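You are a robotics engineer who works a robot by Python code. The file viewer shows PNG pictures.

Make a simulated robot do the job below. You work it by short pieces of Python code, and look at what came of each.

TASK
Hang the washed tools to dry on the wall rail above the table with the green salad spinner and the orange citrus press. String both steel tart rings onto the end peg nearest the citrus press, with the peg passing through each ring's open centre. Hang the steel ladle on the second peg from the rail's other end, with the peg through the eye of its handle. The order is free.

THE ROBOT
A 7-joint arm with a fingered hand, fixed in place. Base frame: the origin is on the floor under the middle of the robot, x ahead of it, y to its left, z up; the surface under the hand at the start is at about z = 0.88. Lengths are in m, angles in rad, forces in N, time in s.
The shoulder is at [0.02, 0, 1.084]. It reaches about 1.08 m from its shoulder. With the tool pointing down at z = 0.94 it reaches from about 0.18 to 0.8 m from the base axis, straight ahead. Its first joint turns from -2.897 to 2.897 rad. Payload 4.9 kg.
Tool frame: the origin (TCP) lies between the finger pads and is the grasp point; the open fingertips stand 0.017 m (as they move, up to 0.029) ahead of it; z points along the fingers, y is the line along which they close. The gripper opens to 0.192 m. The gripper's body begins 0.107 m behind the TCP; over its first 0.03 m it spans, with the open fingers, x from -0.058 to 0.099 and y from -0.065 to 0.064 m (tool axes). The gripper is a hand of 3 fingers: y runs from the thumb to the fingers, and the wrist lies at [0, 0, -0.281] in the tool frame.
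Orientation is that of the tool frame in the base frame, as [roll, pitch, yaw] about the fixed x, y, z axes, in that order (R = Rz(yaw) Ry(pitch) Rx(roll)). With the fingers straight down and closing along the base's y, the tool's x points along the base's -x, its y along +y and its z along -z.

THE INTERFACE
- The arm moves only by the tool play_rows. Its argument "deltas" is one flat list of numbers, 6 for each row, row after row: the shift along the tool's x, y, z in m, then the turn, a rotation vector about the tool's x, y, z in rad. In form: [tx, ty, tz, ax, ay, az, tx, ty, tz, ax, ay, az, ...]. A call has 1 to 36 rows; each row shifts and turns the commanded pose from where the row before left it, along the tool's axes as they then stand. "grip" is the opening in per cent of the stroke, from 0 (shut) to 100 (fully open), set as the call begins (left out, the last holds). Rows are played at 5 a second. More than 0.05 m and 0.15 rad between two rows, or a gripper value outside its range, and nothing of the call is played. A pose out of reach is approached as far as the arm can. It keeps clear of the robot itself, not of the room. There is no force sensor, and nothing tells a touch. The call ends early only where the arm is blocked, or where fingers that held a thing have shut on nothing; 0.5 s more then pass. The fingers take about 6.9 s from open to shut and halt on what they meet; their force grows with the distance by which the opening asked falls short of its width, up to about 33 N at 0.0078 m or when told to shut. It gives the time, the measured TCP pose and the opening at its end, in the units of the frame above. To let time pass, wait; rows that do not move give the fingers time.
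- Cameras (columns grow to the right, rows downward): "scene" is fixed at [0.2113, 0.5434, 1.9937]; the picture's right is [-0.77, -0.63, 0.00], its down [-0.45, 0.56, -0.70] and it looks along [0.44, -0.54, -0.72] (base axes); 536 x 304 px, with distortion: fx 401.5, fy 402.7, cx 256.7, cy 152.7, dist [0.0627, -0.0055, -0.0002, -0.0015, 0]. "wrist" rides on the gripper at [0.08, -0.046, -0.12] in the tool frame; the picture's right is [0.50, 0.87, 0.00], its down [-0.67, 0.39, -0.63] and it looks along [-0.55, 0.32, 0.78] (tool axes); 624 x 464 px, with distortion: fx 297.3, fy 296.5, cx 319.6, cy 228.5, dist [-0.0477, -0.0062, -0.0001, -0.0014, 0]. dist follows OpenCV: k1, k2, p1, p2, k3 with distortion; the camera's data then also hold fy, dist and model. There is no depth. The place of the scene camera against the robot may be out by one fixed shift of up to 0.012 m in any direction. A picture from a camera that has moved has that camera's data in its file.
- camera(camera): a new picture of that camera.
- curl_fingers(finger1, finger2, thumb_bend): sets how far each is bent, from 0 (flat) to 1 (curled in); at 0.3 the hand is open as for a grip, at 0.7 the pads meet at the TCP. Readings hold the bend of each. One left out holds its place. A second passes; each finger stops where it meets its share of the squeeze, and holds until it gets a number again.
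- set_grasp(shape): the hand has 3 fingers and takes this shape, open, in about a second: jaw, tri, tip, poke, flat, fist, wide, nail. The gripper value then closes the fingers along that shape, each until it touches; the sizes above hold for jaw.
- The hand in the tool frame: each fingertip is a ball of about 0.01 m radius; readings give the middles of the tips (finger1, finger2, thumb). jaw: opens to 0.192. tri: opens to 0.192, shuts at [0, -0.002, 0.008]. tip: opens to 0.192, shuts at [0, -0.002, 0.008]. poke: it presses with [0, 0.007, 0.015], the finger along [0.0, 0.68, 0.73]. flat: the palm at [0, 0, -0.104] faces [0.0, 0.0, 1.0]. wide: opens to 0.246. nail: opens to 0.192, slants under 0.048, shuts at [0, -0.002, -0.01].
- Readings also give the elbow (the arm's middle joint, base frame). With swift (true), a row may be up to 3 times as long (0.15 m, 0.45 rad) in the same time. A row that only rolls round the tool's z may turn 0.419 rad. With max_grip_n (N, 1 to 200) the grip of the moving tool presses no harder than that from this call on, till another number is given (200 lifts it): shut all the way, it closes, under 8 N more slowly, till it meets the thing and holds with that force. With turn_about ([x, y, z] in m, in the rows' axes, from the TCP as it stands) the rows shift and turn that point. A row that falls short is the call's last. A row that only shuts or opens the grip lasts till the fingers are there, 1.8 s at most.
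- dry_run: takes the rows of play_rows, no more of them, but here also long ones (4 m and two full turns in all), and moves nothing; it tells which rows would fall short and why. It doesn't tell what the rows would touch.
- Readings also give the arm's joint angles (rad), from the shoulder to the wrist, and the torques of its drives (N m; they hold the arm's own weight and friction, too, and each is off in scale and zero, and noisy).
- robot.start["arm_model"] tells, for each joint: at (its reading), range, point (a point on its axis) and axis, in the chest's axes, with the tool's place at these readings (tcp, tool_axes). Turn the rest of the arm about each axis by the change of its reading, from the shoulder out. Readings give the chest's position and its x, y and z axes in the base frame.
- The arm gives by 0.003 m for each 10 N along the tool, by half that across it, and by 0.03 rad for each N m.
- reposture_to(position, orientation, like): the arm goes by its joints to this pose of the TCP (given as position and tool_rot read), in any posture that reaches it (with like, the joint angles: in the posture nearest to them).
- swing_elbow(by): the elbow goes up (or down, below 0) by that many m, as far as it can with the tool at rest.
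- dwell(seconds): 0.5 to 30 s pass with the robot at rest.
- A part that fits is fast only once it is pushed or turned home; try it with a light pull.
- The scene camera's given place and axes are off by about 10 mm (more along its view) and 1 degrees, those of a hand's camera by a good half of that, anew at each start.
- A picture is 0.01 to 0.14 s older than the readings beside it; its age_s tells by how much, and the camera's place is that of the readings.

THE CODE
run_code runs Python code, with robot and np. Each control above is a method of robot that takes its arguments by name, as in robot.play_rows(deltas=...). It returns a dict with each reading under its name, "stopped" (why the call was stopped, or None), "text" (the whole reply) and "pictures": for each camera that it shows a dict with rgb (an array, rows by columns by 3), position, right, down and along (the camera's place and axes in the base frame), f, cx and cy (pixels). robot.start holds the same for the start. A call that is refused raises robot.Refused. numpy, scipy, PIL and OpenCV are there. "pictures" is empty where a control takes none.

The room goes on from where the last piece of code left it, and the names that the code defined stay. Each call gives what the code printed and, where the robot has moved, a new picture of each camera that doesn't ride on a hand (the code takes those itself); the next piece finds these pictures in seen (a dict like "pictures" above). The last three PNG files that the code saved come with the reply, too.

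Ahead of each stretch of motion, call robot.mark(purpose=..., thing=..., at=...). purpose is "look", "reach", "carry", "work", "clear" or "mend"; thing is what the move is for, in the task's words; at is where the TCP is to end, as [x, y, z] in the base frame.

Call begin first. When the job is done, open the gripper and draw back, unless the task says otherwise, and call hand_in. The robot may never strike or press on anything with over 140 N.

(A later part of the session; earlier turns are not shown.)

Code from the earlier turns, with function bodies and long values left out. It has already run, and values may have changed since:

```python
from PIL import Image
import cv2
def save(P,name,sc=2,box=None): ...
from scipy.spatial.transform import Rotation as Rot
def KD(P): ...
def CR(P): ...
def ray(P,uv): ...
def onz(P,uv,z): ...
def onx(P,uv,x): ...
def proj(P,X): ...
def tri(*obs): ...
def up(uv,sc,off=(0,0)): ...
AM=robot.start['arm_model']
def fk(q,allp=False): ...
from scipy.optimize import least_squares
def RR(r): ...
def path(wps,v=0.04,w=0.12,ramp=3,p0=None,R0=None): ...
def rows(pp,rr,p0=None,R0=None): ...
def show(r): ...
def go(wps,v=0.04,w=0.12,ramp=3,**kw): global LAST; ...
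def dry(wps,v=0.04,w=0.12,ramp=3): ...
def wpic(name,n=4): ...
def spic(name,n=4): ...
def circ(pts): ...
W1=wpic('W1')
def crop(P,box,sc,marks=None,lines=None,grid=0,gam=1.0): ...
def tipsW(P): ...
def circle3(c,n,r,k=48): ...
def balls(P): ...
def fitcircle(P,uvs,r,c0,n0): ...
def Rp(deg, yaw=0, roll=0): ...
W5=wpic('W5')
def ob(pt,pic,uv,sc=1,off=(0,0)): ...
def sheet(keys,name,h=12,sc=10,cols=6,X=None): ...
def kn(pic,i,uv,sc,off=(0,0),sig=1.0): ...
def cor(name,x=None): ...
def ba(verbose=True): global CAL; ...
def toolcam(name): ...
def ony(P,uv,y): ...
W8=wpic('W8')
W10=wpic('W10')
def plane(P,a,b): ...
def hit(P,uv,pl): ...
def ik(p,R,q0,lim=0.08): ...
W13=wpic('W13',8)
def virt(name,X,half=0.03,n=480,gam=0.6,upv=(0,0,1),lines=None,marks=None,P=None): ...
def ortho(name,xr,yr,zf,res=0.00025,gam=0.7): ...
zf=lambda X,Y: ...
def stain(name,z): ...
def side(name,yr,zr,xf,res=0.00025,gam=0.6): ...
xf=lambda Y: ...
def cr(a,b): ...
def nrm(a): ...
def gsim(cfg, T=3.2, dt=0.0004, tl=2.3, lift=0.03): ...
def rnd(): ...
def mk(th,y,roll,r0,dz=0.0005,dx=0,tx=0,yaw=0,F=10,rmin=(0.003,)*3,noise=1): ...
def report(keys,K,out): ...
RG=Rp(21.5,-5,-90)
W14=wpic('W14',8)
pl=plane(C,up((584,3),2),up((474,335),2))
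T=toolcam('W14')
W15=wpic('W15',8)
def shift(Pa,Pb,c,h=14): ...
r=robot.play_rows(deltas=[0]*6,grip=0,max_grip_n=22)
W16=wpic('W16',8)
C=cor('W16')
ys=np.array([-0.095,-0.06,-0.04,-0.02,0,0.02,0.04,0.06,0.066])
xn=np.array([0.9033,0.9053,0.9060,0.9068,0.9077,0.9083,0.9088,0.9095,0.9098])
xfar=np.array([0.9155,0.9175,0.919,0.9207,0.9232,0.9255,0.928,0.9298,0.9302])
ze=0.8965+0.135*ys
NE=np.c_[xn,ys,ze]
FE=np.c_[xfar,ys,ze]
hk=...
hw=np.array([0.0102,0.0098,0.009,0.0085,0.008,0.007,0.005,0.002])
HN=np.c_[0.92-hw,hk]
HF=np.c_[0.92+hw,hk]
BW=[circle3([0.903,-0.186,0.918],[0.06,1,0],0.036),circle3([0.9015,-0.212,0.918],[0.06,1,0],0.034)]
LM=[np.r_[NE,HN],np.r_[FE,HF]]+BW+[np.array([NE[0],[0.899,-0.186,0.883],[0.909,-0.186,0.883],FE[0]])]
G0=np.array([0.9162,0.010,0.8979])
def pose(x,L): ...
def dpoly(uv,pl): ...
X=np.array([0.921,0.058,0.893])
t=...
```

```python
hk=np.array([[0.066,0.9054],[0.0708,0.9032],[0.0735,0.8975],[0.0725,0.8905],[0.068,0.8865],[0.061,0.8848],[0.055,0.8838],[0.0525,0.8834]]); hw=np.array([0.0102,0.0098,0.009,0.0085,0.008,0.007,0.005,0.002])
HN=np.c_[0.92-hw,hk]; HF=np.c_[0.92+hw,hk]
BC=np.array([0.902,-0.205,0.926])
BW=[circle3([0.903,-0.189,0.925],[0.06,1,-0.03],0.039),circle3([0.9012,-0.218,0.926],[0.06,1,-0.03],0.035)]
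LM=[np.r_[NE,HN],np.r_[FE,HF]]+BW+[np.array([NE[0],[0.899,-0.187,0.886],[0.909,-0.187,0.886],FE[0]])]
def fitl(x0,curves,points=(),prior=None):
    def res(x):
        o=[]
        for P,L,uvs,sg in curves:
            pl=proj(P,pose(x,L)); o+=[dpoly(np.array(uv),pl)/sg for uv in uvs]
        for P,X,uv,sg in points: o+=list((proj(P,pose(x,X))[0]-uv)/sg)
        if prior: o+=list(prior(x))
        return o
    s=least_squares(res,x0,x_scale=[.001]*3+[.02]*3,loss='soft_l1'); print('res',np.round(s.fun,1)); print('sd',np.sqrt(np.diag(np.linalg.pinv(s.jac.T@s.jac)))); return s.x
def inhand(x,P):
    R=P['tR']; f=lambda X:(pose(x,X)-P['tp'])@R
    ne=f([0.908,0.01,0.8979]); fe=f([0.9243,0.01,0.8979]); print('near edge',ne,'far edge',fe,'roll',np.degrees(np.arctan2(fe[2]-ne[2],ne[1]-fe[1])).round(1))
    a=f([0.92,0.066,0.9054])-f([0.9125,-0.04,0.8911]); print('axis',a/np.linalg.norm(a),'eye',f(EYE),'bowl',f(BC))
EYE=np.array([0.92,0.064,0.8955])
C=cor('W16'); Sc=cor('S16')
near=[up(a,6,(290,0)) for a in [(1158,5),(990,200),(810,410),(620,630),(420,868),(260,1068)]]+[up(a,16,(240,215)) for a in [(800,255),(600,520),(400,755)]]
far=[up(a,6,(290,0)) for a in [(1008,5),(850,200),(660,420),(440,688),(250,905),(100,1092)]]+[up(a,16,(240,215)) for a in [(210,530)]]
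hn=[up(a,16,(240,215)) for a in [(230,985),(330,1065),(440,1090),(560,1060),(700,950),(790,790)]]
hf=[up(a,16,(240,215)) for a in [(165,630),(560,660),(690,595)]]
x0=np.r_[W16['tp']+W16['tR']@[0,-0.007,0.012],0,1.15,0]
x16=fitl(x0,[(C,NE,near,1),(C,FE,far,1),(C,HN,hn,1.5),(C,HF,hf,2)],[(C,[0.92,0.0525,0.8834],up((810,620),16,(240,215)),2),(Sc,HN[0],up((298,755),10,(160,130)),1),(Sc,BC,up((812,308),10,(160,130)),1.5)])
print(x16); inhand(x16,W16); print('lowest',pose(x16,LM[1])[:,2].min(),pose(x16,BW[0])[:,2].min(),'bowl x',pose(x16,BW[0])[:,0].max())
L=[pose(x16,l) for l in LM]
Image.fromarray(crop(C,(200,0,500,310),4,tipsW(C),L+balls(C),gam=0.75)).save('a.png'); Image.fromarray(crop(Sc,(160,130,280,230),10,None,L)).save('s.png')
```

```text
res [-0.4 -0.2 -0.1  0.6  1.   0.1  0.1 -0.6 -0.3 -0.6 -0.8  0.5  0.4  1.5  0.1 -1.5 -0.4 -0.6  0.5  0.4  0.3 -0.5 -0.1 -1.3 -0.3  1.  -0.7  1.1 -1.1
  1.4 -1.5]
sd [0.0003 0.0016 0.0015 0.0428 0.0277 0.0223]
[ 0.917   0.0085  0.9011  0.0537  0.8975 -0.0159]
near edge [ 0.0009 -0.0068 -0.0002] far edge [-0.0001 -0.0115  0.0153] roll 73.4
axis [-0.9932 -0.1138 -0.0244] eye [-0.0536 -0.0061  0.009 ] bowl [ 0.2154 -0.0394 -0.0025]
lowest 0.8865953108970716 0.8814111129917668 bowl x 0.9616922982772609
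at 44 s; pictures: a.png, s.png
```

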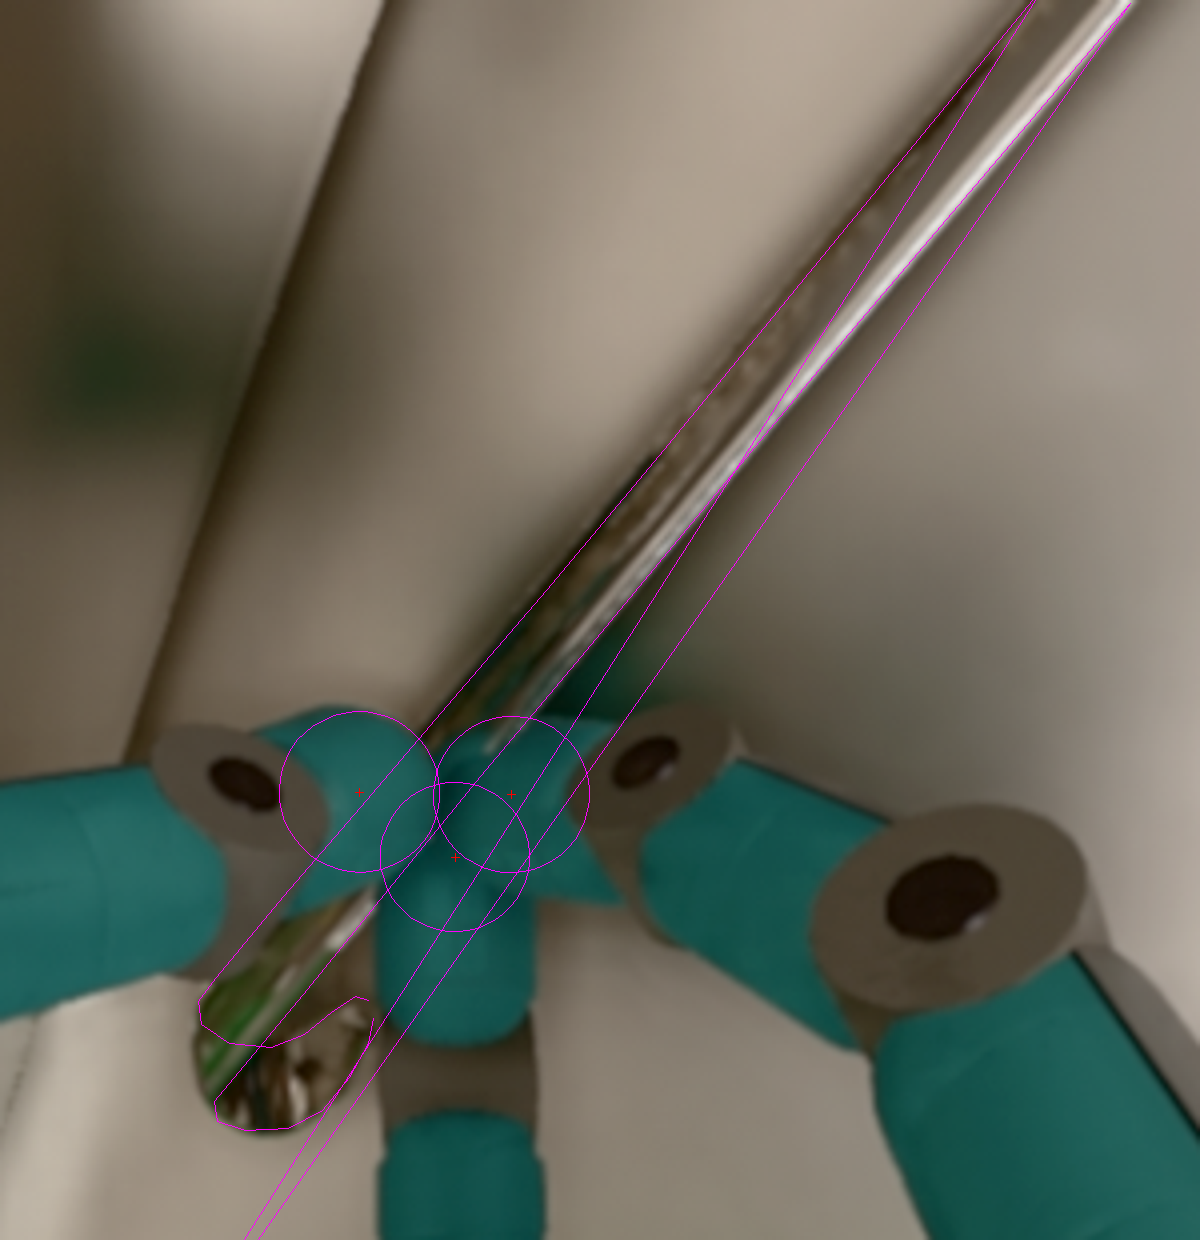

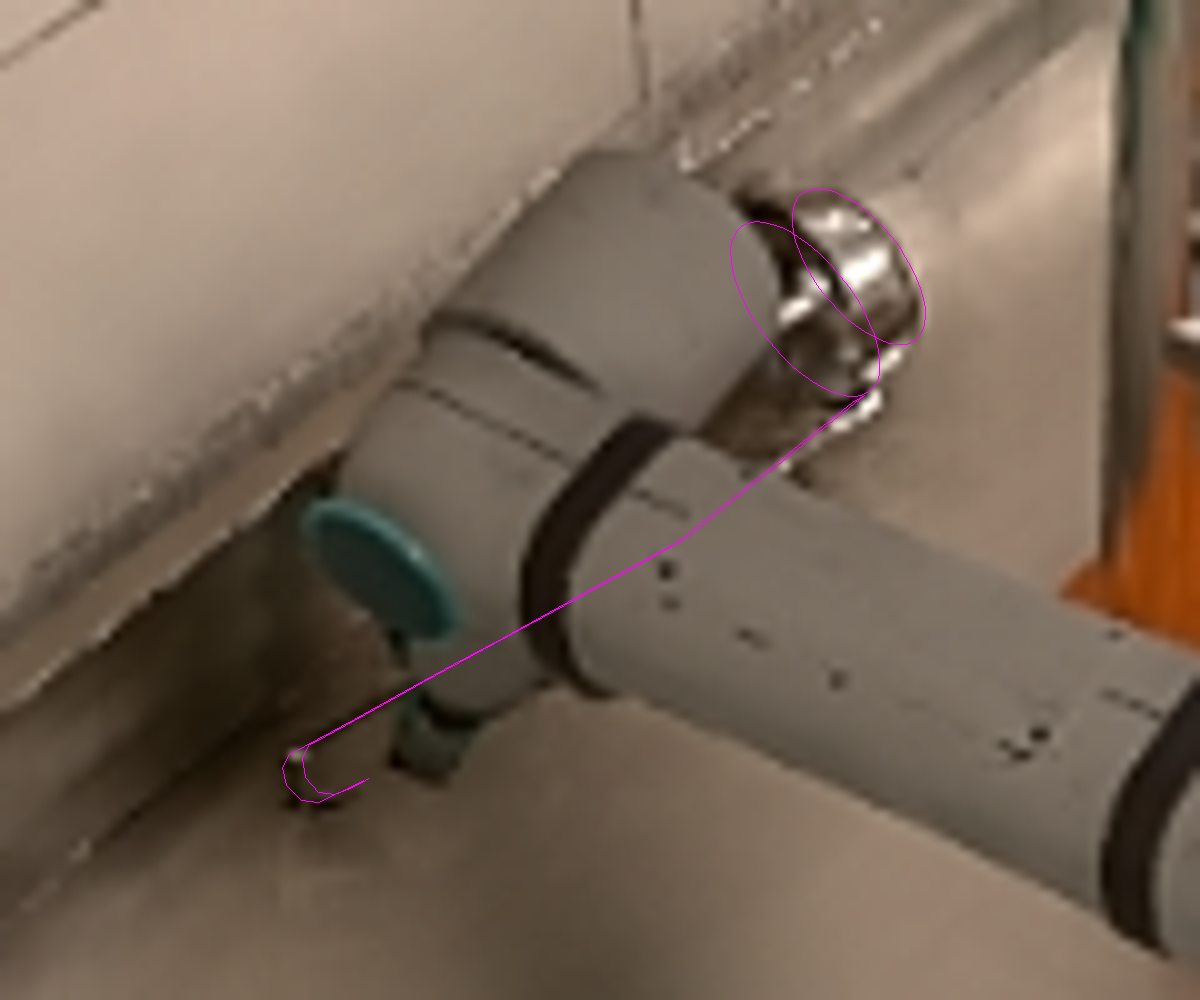

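```python
robot.mark(purpose='reach',thing='steel ladle',at=[0.910,0.010,0.897])
r=robot.play_rows(deltas=[0]*6,grip=0,max_grip_n=2); LAST=r; show(r)
W17=wpic('W17',4)
r=go([([0.9113,0.0098,0.8955],RG)],v=0.003,w=0.06,ramp=1)
print(tipsW(dict(tp=np.array(r['position']),tR=RR(r),tips=r['fingertips'])))
W18=wpic('W18',8); S18=spic('S18'); C=cor('W18'); Image.fromarray(crop(W17,(200,110,440,320),4,gam=0.75)).save('b.png'); Image.fromarray(crop(C,(200,110,440,320),6,tipsW(C),balls(C),gam=0.75)).save('a.png'); Image.fromarray(crop(cor('S18'),(160,130,280,230),10)).save('s.png')
```

```text
t 45.0 pos [0.9056, 0.0101, 0.9051] rot [-2.761, 0.003, -1.659] open 0.0123 stopped None
 q [-0.112, 1.309, -0.182, 0.562, -0.08, 1.079, -2.918] tq [0.15, -33.38, -23.24, -14.81, -1.22, -0.78, -0.26]
 tips [[0.0078, 0.0006, 0.0069], [-0.0068, 0.0001, 0.007], [-0.0004, -0.0188, 0.005]] bend [0.71, 0.71, 0.64]
 err [-0.0012 -0.0001  0.0029] [ 0.0025 -0.0056 -0.0009]
3 rows
t 46.0 pos [0.9106, 0.0098, 0.8999] rot [-2.761, 0.001, -1.659] open 0.0098 stopped None
 q [-0.11, 1.386, -0.201, 0.463, -0.079, 1.121, -2.925] tq [-0.13, -30.75, -21.64, -14.01, -0.95, -0.73, -0.22]
 tips [[0.0079, 0.0019, 0.0079], [-0.0069, 0.0005, 0.0077], [0.0002, -0.0213, 0.0075]] bend [0.7, 0.71, 0.65]
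 err [-0.0007  0.      0.0044] [ 0.0005 -0.0054 -0.0009]
[[0.9111 0.0018 0.8919]
 [0.9136 0.0165 0.8926]
 [0.9331 0.0076 0.9008]]
at 46 s; pictures: scene, b.png, a.png, s.png
```

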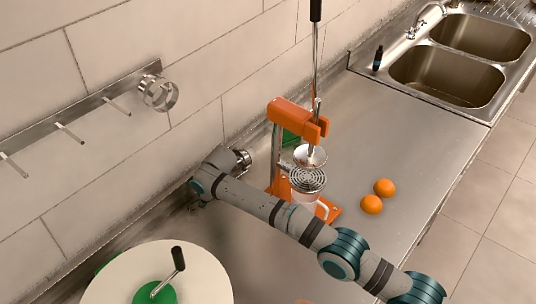

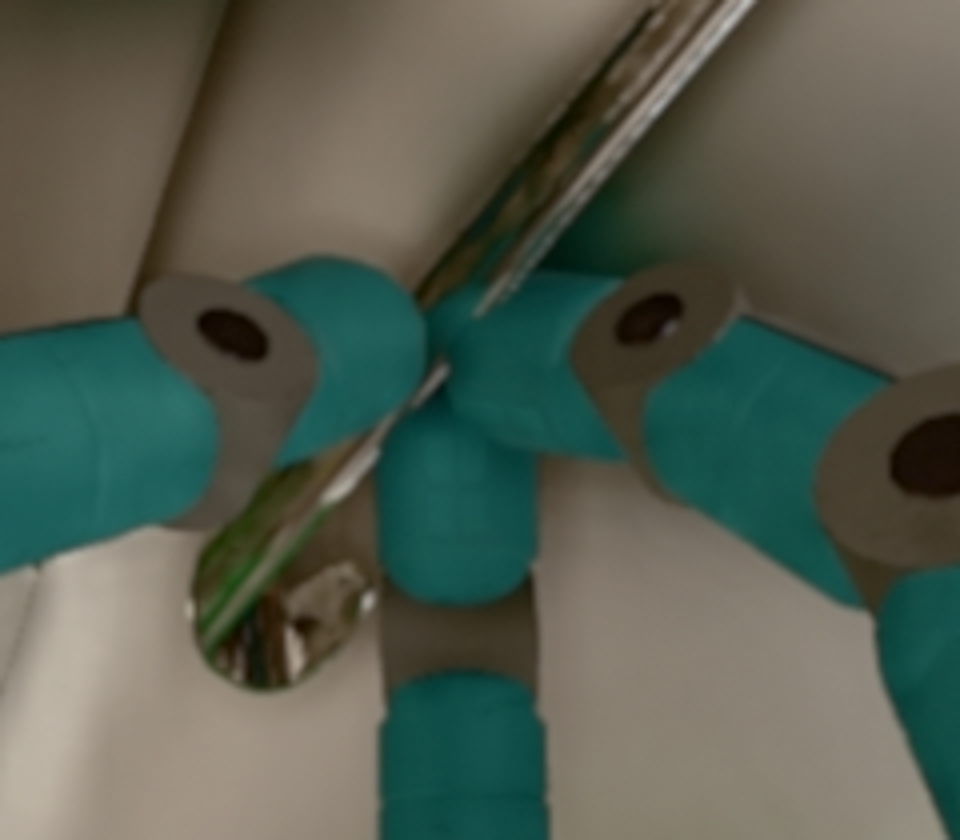

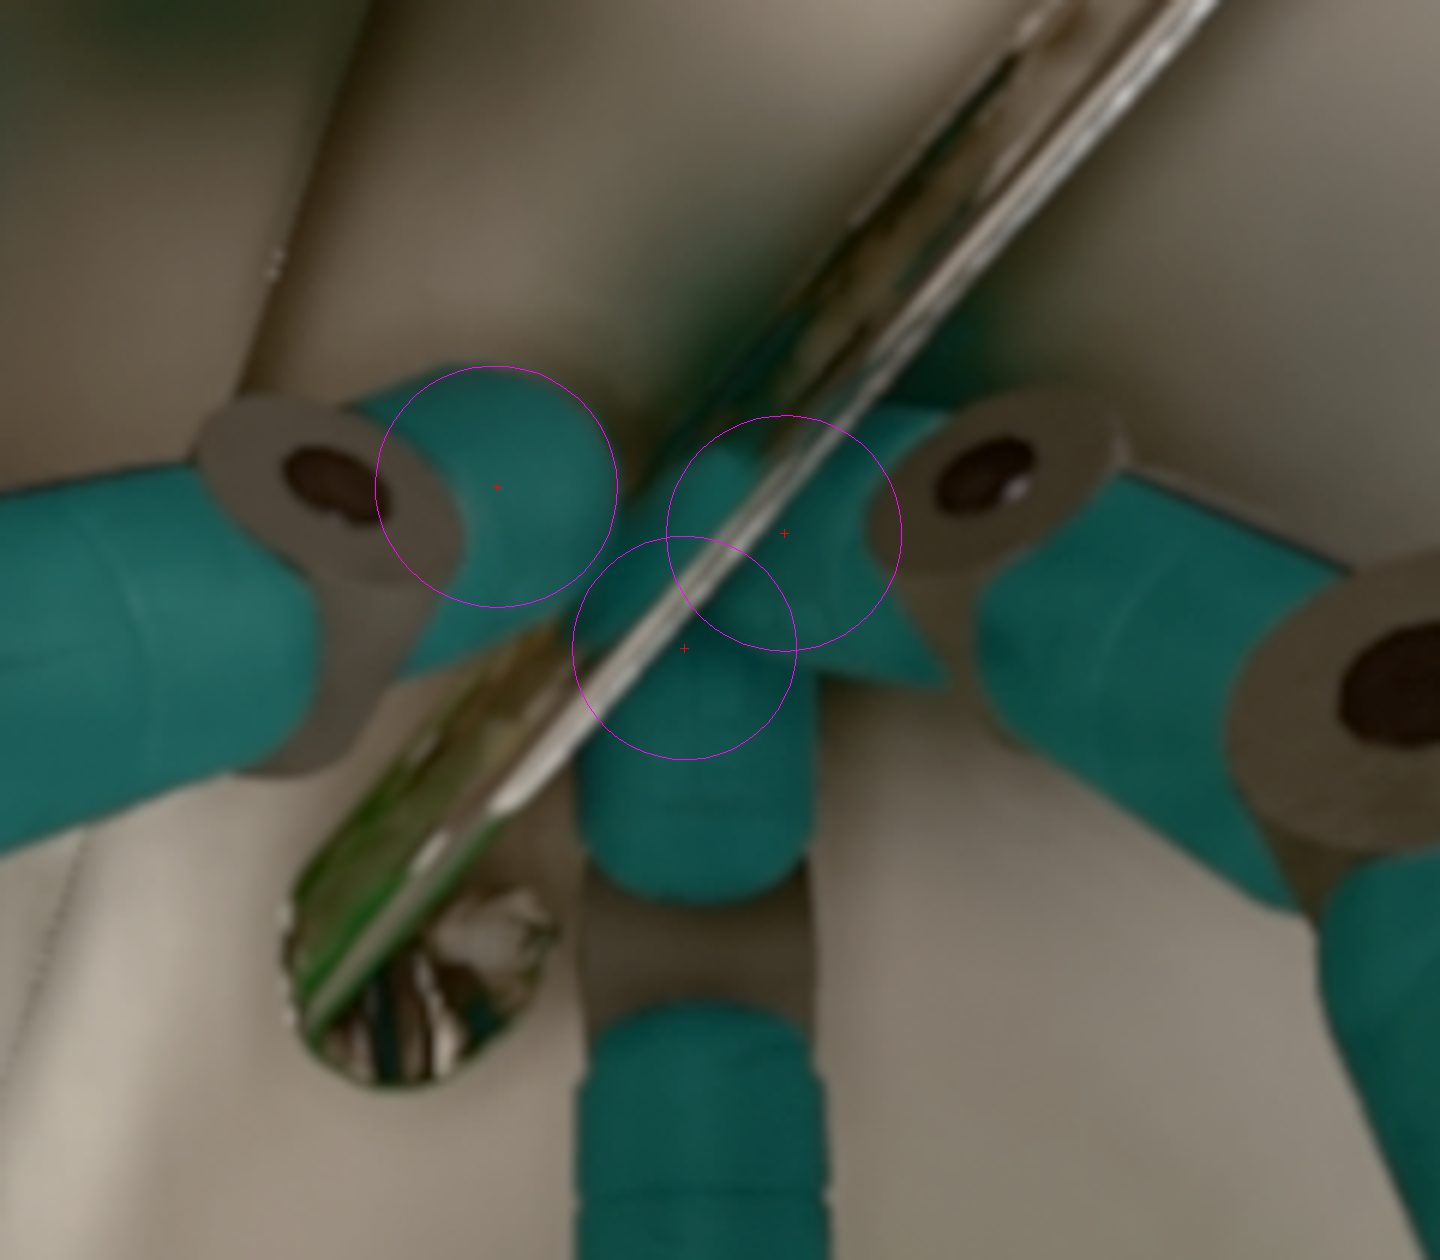

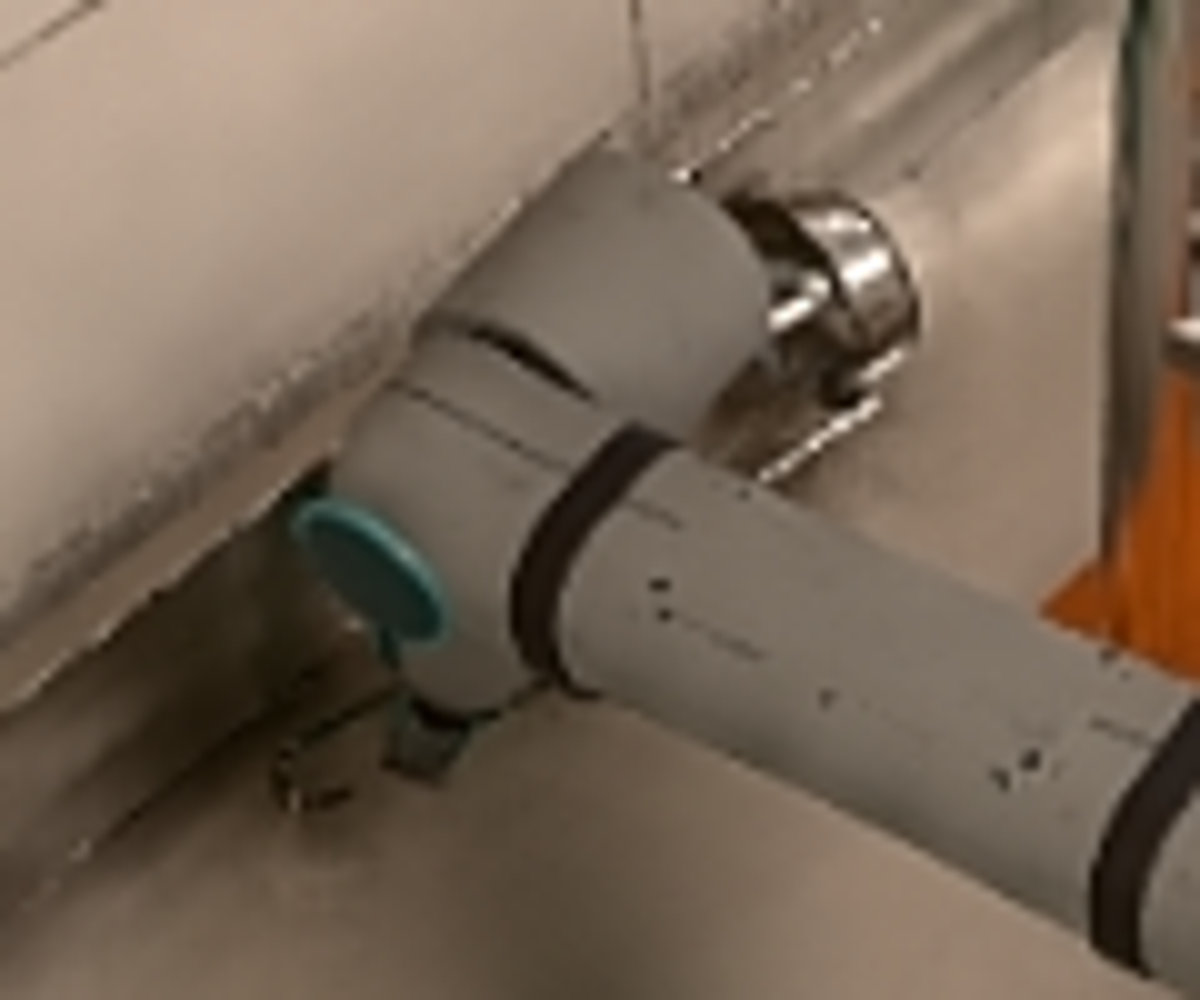

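```python
r=robot.play_rows(deltas=[0]*6,grip=0,max_grip_n=25); LAST=r; show(r)
W19=wpic('W19',8); S19=spic('S19'); C=cor('W19'); Image.fromarray(crop(C,(200,110,440,320),6,tipsW(C),gam=0.75)).save('a.png'); Image.fromarray(crop(cor('S19'),(160,130,280,230),10)).save('s.png')
```

```text
t 46.7 pos [0.9099, 0.0096, 0.8987] rot [-2.761, 0.003, -1.659] open 0.0091 stopped None
 q [-0.11, 1.388, -0.199, 0.461, -0.079, 1.119, -2.923] tq [-0.77, -32.88, -22.28, -14.29, -1.02, -0.43, -0.18]
 tips [[0.008, 0.0007, 0.0074], [-0.0053, -0.0009, 0.0072], [-0.0005, -0.0181, 0.0056]] bend [0.71, 0.71, 0.65]
 err [-0.0014 -0.0002  0.0032] [ 0.0025 -0.0056 -0.0009]
at 47 s; pictures: scene, a.png, s.png
```

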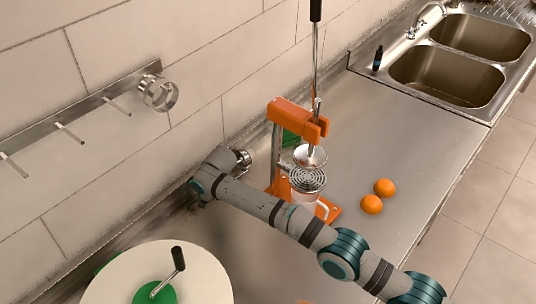

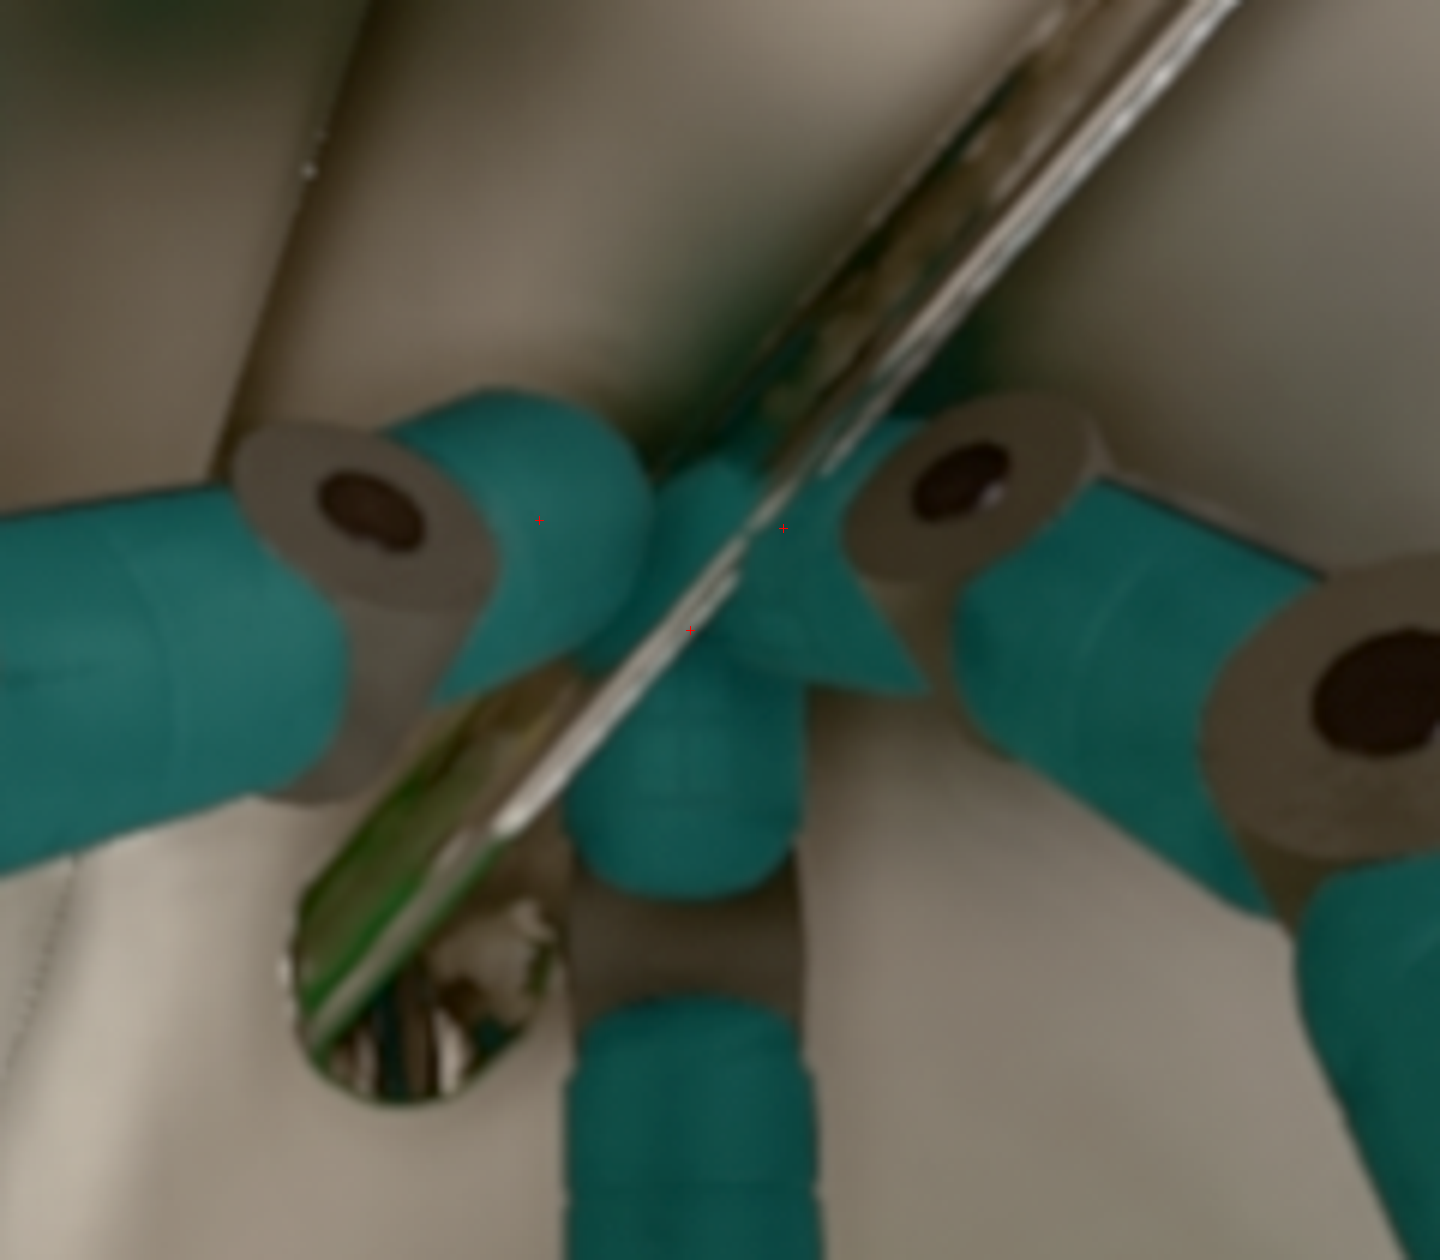

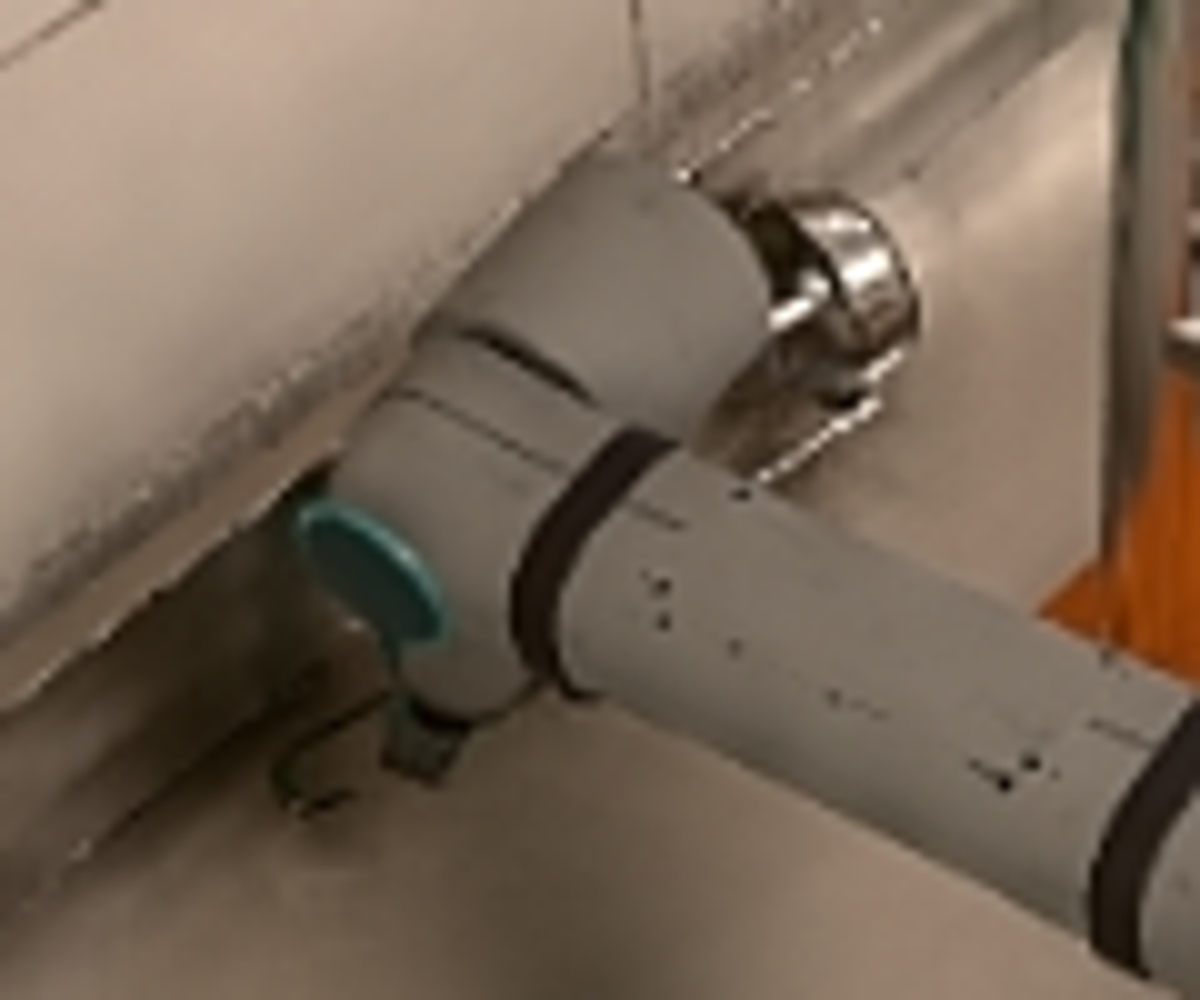

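```python
C=cor('W19'); Sc=cor('S19'); U=lambda l:[up(a,6,(200,110)) for a in l]
x19=fitl(x16,[(C,NE,U([(1232,3),(1080,175),(930,350),(690,632),(520,825),(380,985)]),1),(C,FE,U([(1050,10),(900,182),(790,315),(380,812),(310,895)]),1),(C,HN,U([(325,1065),(360,1092),(400,1101),(445,1092),(495,1052),(535,1000)]),1.5)],
 [(C,[0.92,0.0525,0.8834],U([(548,918)])[0],2),(Sc,[0.92,0.0735,0.8975],up((280,785),10,(160,130)),1),(Sc,BC,up((808,308),10,(160,130)),1.5)],prior=lambda x:[(pose(x,LM[1])[:,2].min()-0.882)/0.002])
inhand(x19,W19)
LT=[(pose(x19,l)-W19['tp'])@W19['tR'] for l in LM]
def online(P,uv,p,a):
    o,d=ray(P,uv); s=np.linalg.lstsq(np.c_[a,-d],o-p,rcond=None)[0]; return s[0].round(4),np.linalg.norm(p+a*s[0]-o-d*s[1]).round(4)
def axes(q):
    R=np.eye(3);out=[]
    for i in range(7):
        a=np.array(AM['axis'][i]);a/=np.linalg.norm(a); out.append(R@a); R=R@Rot.from_rotvec(a*(q[i]-AM['at'][i])).as_matrix()
    return np.array(out)
for q,uv in [(robot.start['joint angles'],(965,343)),(W1['q'],(969,667)),(W8['q'],(1067,524)),(W13['q'],(732,630)),(W5['q'],(855,447)),(W10['q'],(841,384))]:
    print('cap',online(Sc,up(uv,3),fk(q,True)[2][5],axes(q)[5]))
print('crank',tri((Sc,up((529,745),3)),(cor('W0'),up((842,677),2))),tri((Sc,up((541,806),3)),(cor('W0'),up((820,597),2))))
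for z in (1.10,1.11,1.12,1.13): print(z,circ(np.array([onz(cor('W0'),up(a,2),z) for a in [(686,570),(730,480),(830,425),(940,410),(1040,450),(1070,520),(1000,615),(830,671),(720,640)]])),circ(np.array([onz(Sc,up(a,3),z) for a in [(242,905),(300,812),(400,742),(510,719),(610,745),(680,820),(700,900)]])))
def plan(wps,v=0.03,w=0.09,every=2,p0=None,R0=None,q=None):
    pp,rr=path(wps,v,w,3,p0,R0); q=np.array(LAST['joint angles']) if q is None else q
    for i,(p,R) in enumerate(zip(pp,rr)):
        q,e=ik(p,R,q,0.05)
        if i%every==0 or i==len(pp)-1:
            B=np.r_[LT[2],LT[3]]@R.T+p; Wp=fk(q,True)[2][5]
            print(i,p.round(3),'bowl',B.mean(0).round(3),'low %.3f xmax %.3f'%(B[:,2].min(),B[:,0].max()),'wrist',Wp.round(2),'cap',(Wp+0.125*axes(q)[5]).round(2),'q',q[4:].round(2),e)
plan([([0.905,0.03,0.945],Rp(33,-3,-70)),([0.89,0.08,1.04],Rp(50,0,-38)),([0.865,0.11,1.15],Rp(67,0,-12)),([0.845,0.14,1.30],Rp(78,0,0)),([0.84,0.22,1.38],Rp(80,3,0)),([0.84,0.335,1.385],Rp(80,6,0))])
```

```text
res [-1.8 -0.8 -0.5 -0.3  1.   2.   1.   1.8  1.7 -1.2 -1.   0.3 -0.7  0.5  0.5  0.   0.3  0.3 -0.4  0.1  0.9  0.7 -2.   0.5]
sd [0.0004 0.0019 0.0044 0.0729 0.0483 0.0349]
near edge [-0.0047 -0.0059 -0.0053] far edge [-0.0053 -0.0115  0.01  ] roll 70.0
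axis [-0.9953 -0.0971  0.0025] eye [-0.0589 -0.0049  0.0059] bowl [ 0.209  -0.0415 -0.0168]
cap (np.float64(0.105), np.float64(0.0023))
cap (np.float64(0.106), np.float64(0.0003))
cap (np.float64(0.1055), np.float64(0.0021))
cap (np.float64(0.1047), np.float64(0.0006))
cap (np.float64(-0.0381), np.float64(0.0029))
cap (np.float64(-0.0388), np.float64(0.0006))
crank (array([0.6497, 0.3142, 1.2284]), [0.0029, 0.0029]) (array([0.649 , 0.318 , 1.1527]), [0.0006, 0.0006])
1.1 (array([0.6396, 0.3867]), np.float64(0.17429029989403577)) (array([0.6477, 0.4006]), np.float64(0.17561066071920794))
1.11 (array([0.6323, 0.3755]), np.float64(0.16934518742635724)) (array([0.6429, 0.4024]), np.float64(0.17367934249651))
1.12 (array([0.625 , 0.3643]), np.float64(0.16440007495867662)) (array([0.6381, 0.4043]), np.float64(0.17174802427381222))
1.13 (array([0.6176, 0.3531]), np.float64(0.15945496249099705)) (array([0.6333, 0.4061]), np.float64(0.1698167060511125))
0 [0.911 0.011 0.899] bowl [ 0.92  -0.199  0.927] low 0.888 xmax 0.959 wrist [0.8  0.02 1.16] cap [0.79 0.14 1.15] q [-0.08  1.07 -2.89] 0.0
2 [0.909 0.018 0.918] bowl [ 0.893 -0.193  0.934] low 0.896 xmax 0.933 wrist [0.78 0.03 1.17] cap [0.76 0.15 1.15] q [-0.11  0.87 -2.73] 0.0
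4 [0.905 0.029 0.942] bowl [ 0.862 -0.179  0.94 ] low 0.903 xmax 0.903 wrist [0.75 0.04 1.18] cap [0.73 0.16 1.16] q [-0.16  0.7  -2.52] 0.0
6 [0.902 0.042 0.969] bowl [ 0.834 -0.157  0.943] low 0.906 xmax 0.875 wrist [0.73 0.05 1.19] cap [0.7  0.17 1.17] q [-0.23  0.56 -2.29] 0.0
8 [0.897 0.058 0.996] bowl [ 0.812 -0.128  0.942] low 0.905 xmax 0.853 wrist [0.71 0.06 1.2 ] cap [0.67 0.18 1.17] q [-0.32  0.44 -2.03] 0.0
10 [0.893 0.074 1.025] bowl [ 0.795 -0.095  0.943] low 0.906 xmax 0.836 wrist [0.69 0.07 1.22] cap [0.64 0.18 1.16] q [-0.49  0.32 -1.7 ] 0.0
12 [0.886 0.086 1.057] bowl [ 0.783 -0.062  0.946] low 0.910 xmax 0.823 wrist [0.66 0.09 1.23] cap [0.6  0.16 1.15] q [-0.81  0.22 -1.23] 0.0
14 [0.879 0.095 1.088] bowl [ 0.776 -0.029  0.95 ] low 0.916 xmax 0.816 wrist [0.64 0.09 1.24] cap [0.58 0.14 1.14] q [-1.1   0.19 -0.8 ] 0.0
16 [0.87  0.104 1.125] bowl [0.773 0.007 0.963] low 0.931 xmax 0.814 wrist [0.62 0.1  1.25] cap [0.56 0.13 1.14] q [-1.26  0.19 -0.51] 0.0
18 [0.86  0.116 1.179] bowl [0.777 0.044 0.998] low 0.970 xmax 0.818 wrist [0.6  0.12 1.28] cap [0.55 0.14 1.16] q [-1.34  0.22 -0.31] 0.0
20 [0.852 0.125 1.237] bowl [0.782 0.071 1.044] low 1.019 xmax 0.823 wrist [0.58 0.13 1.31] cap [0.55 0.15 1.19] q [-1.36  0.25 -0.21] 0.0
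22 [0.845 0.138 1.295] bowl [0.786 0.097 1.095] low 1.072 xmax 0.827 wrist [0.57 0.14 1.35] cap [0.54 0.16 1.23] q [-1.33  0.28 -0.2 ] 0.0
24 [0.842 0.168 1.345] bowl [0.788 0.127 1.144] low 1.122 xmax 0.829 wrist [0.57 0.16 1.4 ] cap [0.54 0.2  1.28] q [-1.23  0.32 -0.29] 0.0
26 [0.84  0.216 1.379] bowl [0.79  0.173 1.178] low 1.156 xmax 0.831 wrist [0.56 0.2  1.43] cap [0.54 0.24 1.31] q [-1.18  0.38 -0.36] 0.0
28 [0.84  0.275 1.384] bowl [0.793 0.23  1.182] low 1.160 xmax 0.833 wrist [0.56 0.25 1.43] cap [0.54 0.29 1.32] q [-1.19  0.43 -0.35] 0.0
30 [0.84  0.325 1.385] bowl [0.793 0.279 1.183] low 1.161 xmax 0.834 wrist [0.56 0.3  1.43] cap [0.54 0.34 1.32] q [-1.17  0.48 -0.36] 0.0
31 [0.84  0.335 1.385] bowl [0.793 0.289 1.183] low 1.161 xmax 0.833 wrist [0.56 0.31 1.43] cap [0.54 0.35 1.32] q [-1.17  0.49 -0.37] 0.0
at 47 s; pictures: none, as the robot has not moved
```

```python
wps=[([0.898,0.022,0.94],Rp(29,-4,-83))]
plan(wps,v=0.012,w=0.04,every=1)
robot.mark(purpose='carry',thing='steel ladle',at=[0.91,0.335,1.365])
r=go(wps,v=0.012,w=0.04,ramp=3)
W20=wpic('W20',8); S20=spic('S20'); C=cor('W20'); L=[l@C['tR'].T+C['tp'] for l in LT]
Image.fromarray(crop(C,(200,110,440,320),6,tipsW(C),gam=0.75)).save('a.png'); Image.fromarray(crop(cor('S20'),(160,130,280,230),10,None,L)).save('s.png'); save(W20,'w.png',2)
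```

```text
0 [0.91  0.011 0.898] bowl [ 0.923 -0.199  0.928] low 0.889 xmax 0.962 wrist [0.81 0.02 1.16] cap [0.79 0.14 1.15] q [-0.08  1.1  -2.91] 0.0
1 [0.909 0.012 0.904] bowl [ 0.918 -0.198  0.933] low 0.894 xmax 0.958 wrist [0.8  0.02 1.16] cap [0.78 0.14 1.15] q [-0.09  1.03 -2.89] 0.0
2 [0.906 0.015 0.913] bowl [ 0.911 -0.196  0.94 ] low 0.901 xmax 0.951 wrist [0.79 0.02 1.17] cap [0.77 0.15 1.16] q [-0.1   0.96 -2.85] 0.0
3 [0.903 0.017 0.922] bowl [ 0.904 -0.194  0.947] low 0.908 xmax 0.944 wrist [0.78 0.03 1.17] cap [0.76 0.15 1.16] q [-0.11  0.9  -2.82] 0.0
4 [0.901 0.02  0.931] bowl [ 0.896 -0.191  0.954] low 0.916 xmax 0.936 wrist [0.77 0.03 1.18] cap [0.75 0.15 1.17] q [-0.12  0.84 -2.78] 0.0
5 [0.899 0.021 0.937] bowl [ 0.892 -0.19   0.959] low 0.920 xmax 0.932 wrist [0.77 0.03 1.18] cap [0.74 0.15 1.17] q [-0.13  0.81 -2.76] 0.0
6 [0.898 0.022 0.94 ] bowl [ 0.889 -0.189  0.961] low 0.923 xmax 0.929 wrist [0.76 0.03 1.19] cap [0.74 0.15 1.17] q [-0.14  0.79 -2.74] 0.0
7 rows
t 48.6 pos [0.8972, 0.0215, 0.9414] rot [-2.639, 0.055, -1.75] open 0.009 stopped None
 q [-0.134, 1.004, -0.086, 0.939, -0.145, 0.794, -2.737] tq [0.32, -33.93, -24.68, -16.92, -1.67, -1.09, -0.23]
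 tips [[0.008, 0.0007, 0.0074], [-0.0053, -0.0009, 0.0072], [-0.0005, -0.0181, 0.0056]] bend [0.71, 0.71, 0.65]
 err [-0.0008 -0.0005  0.0014] [-0.004   0.0011 -0.0024]
at 49 s; pictures: scene, a.png, s.png, w.png
```

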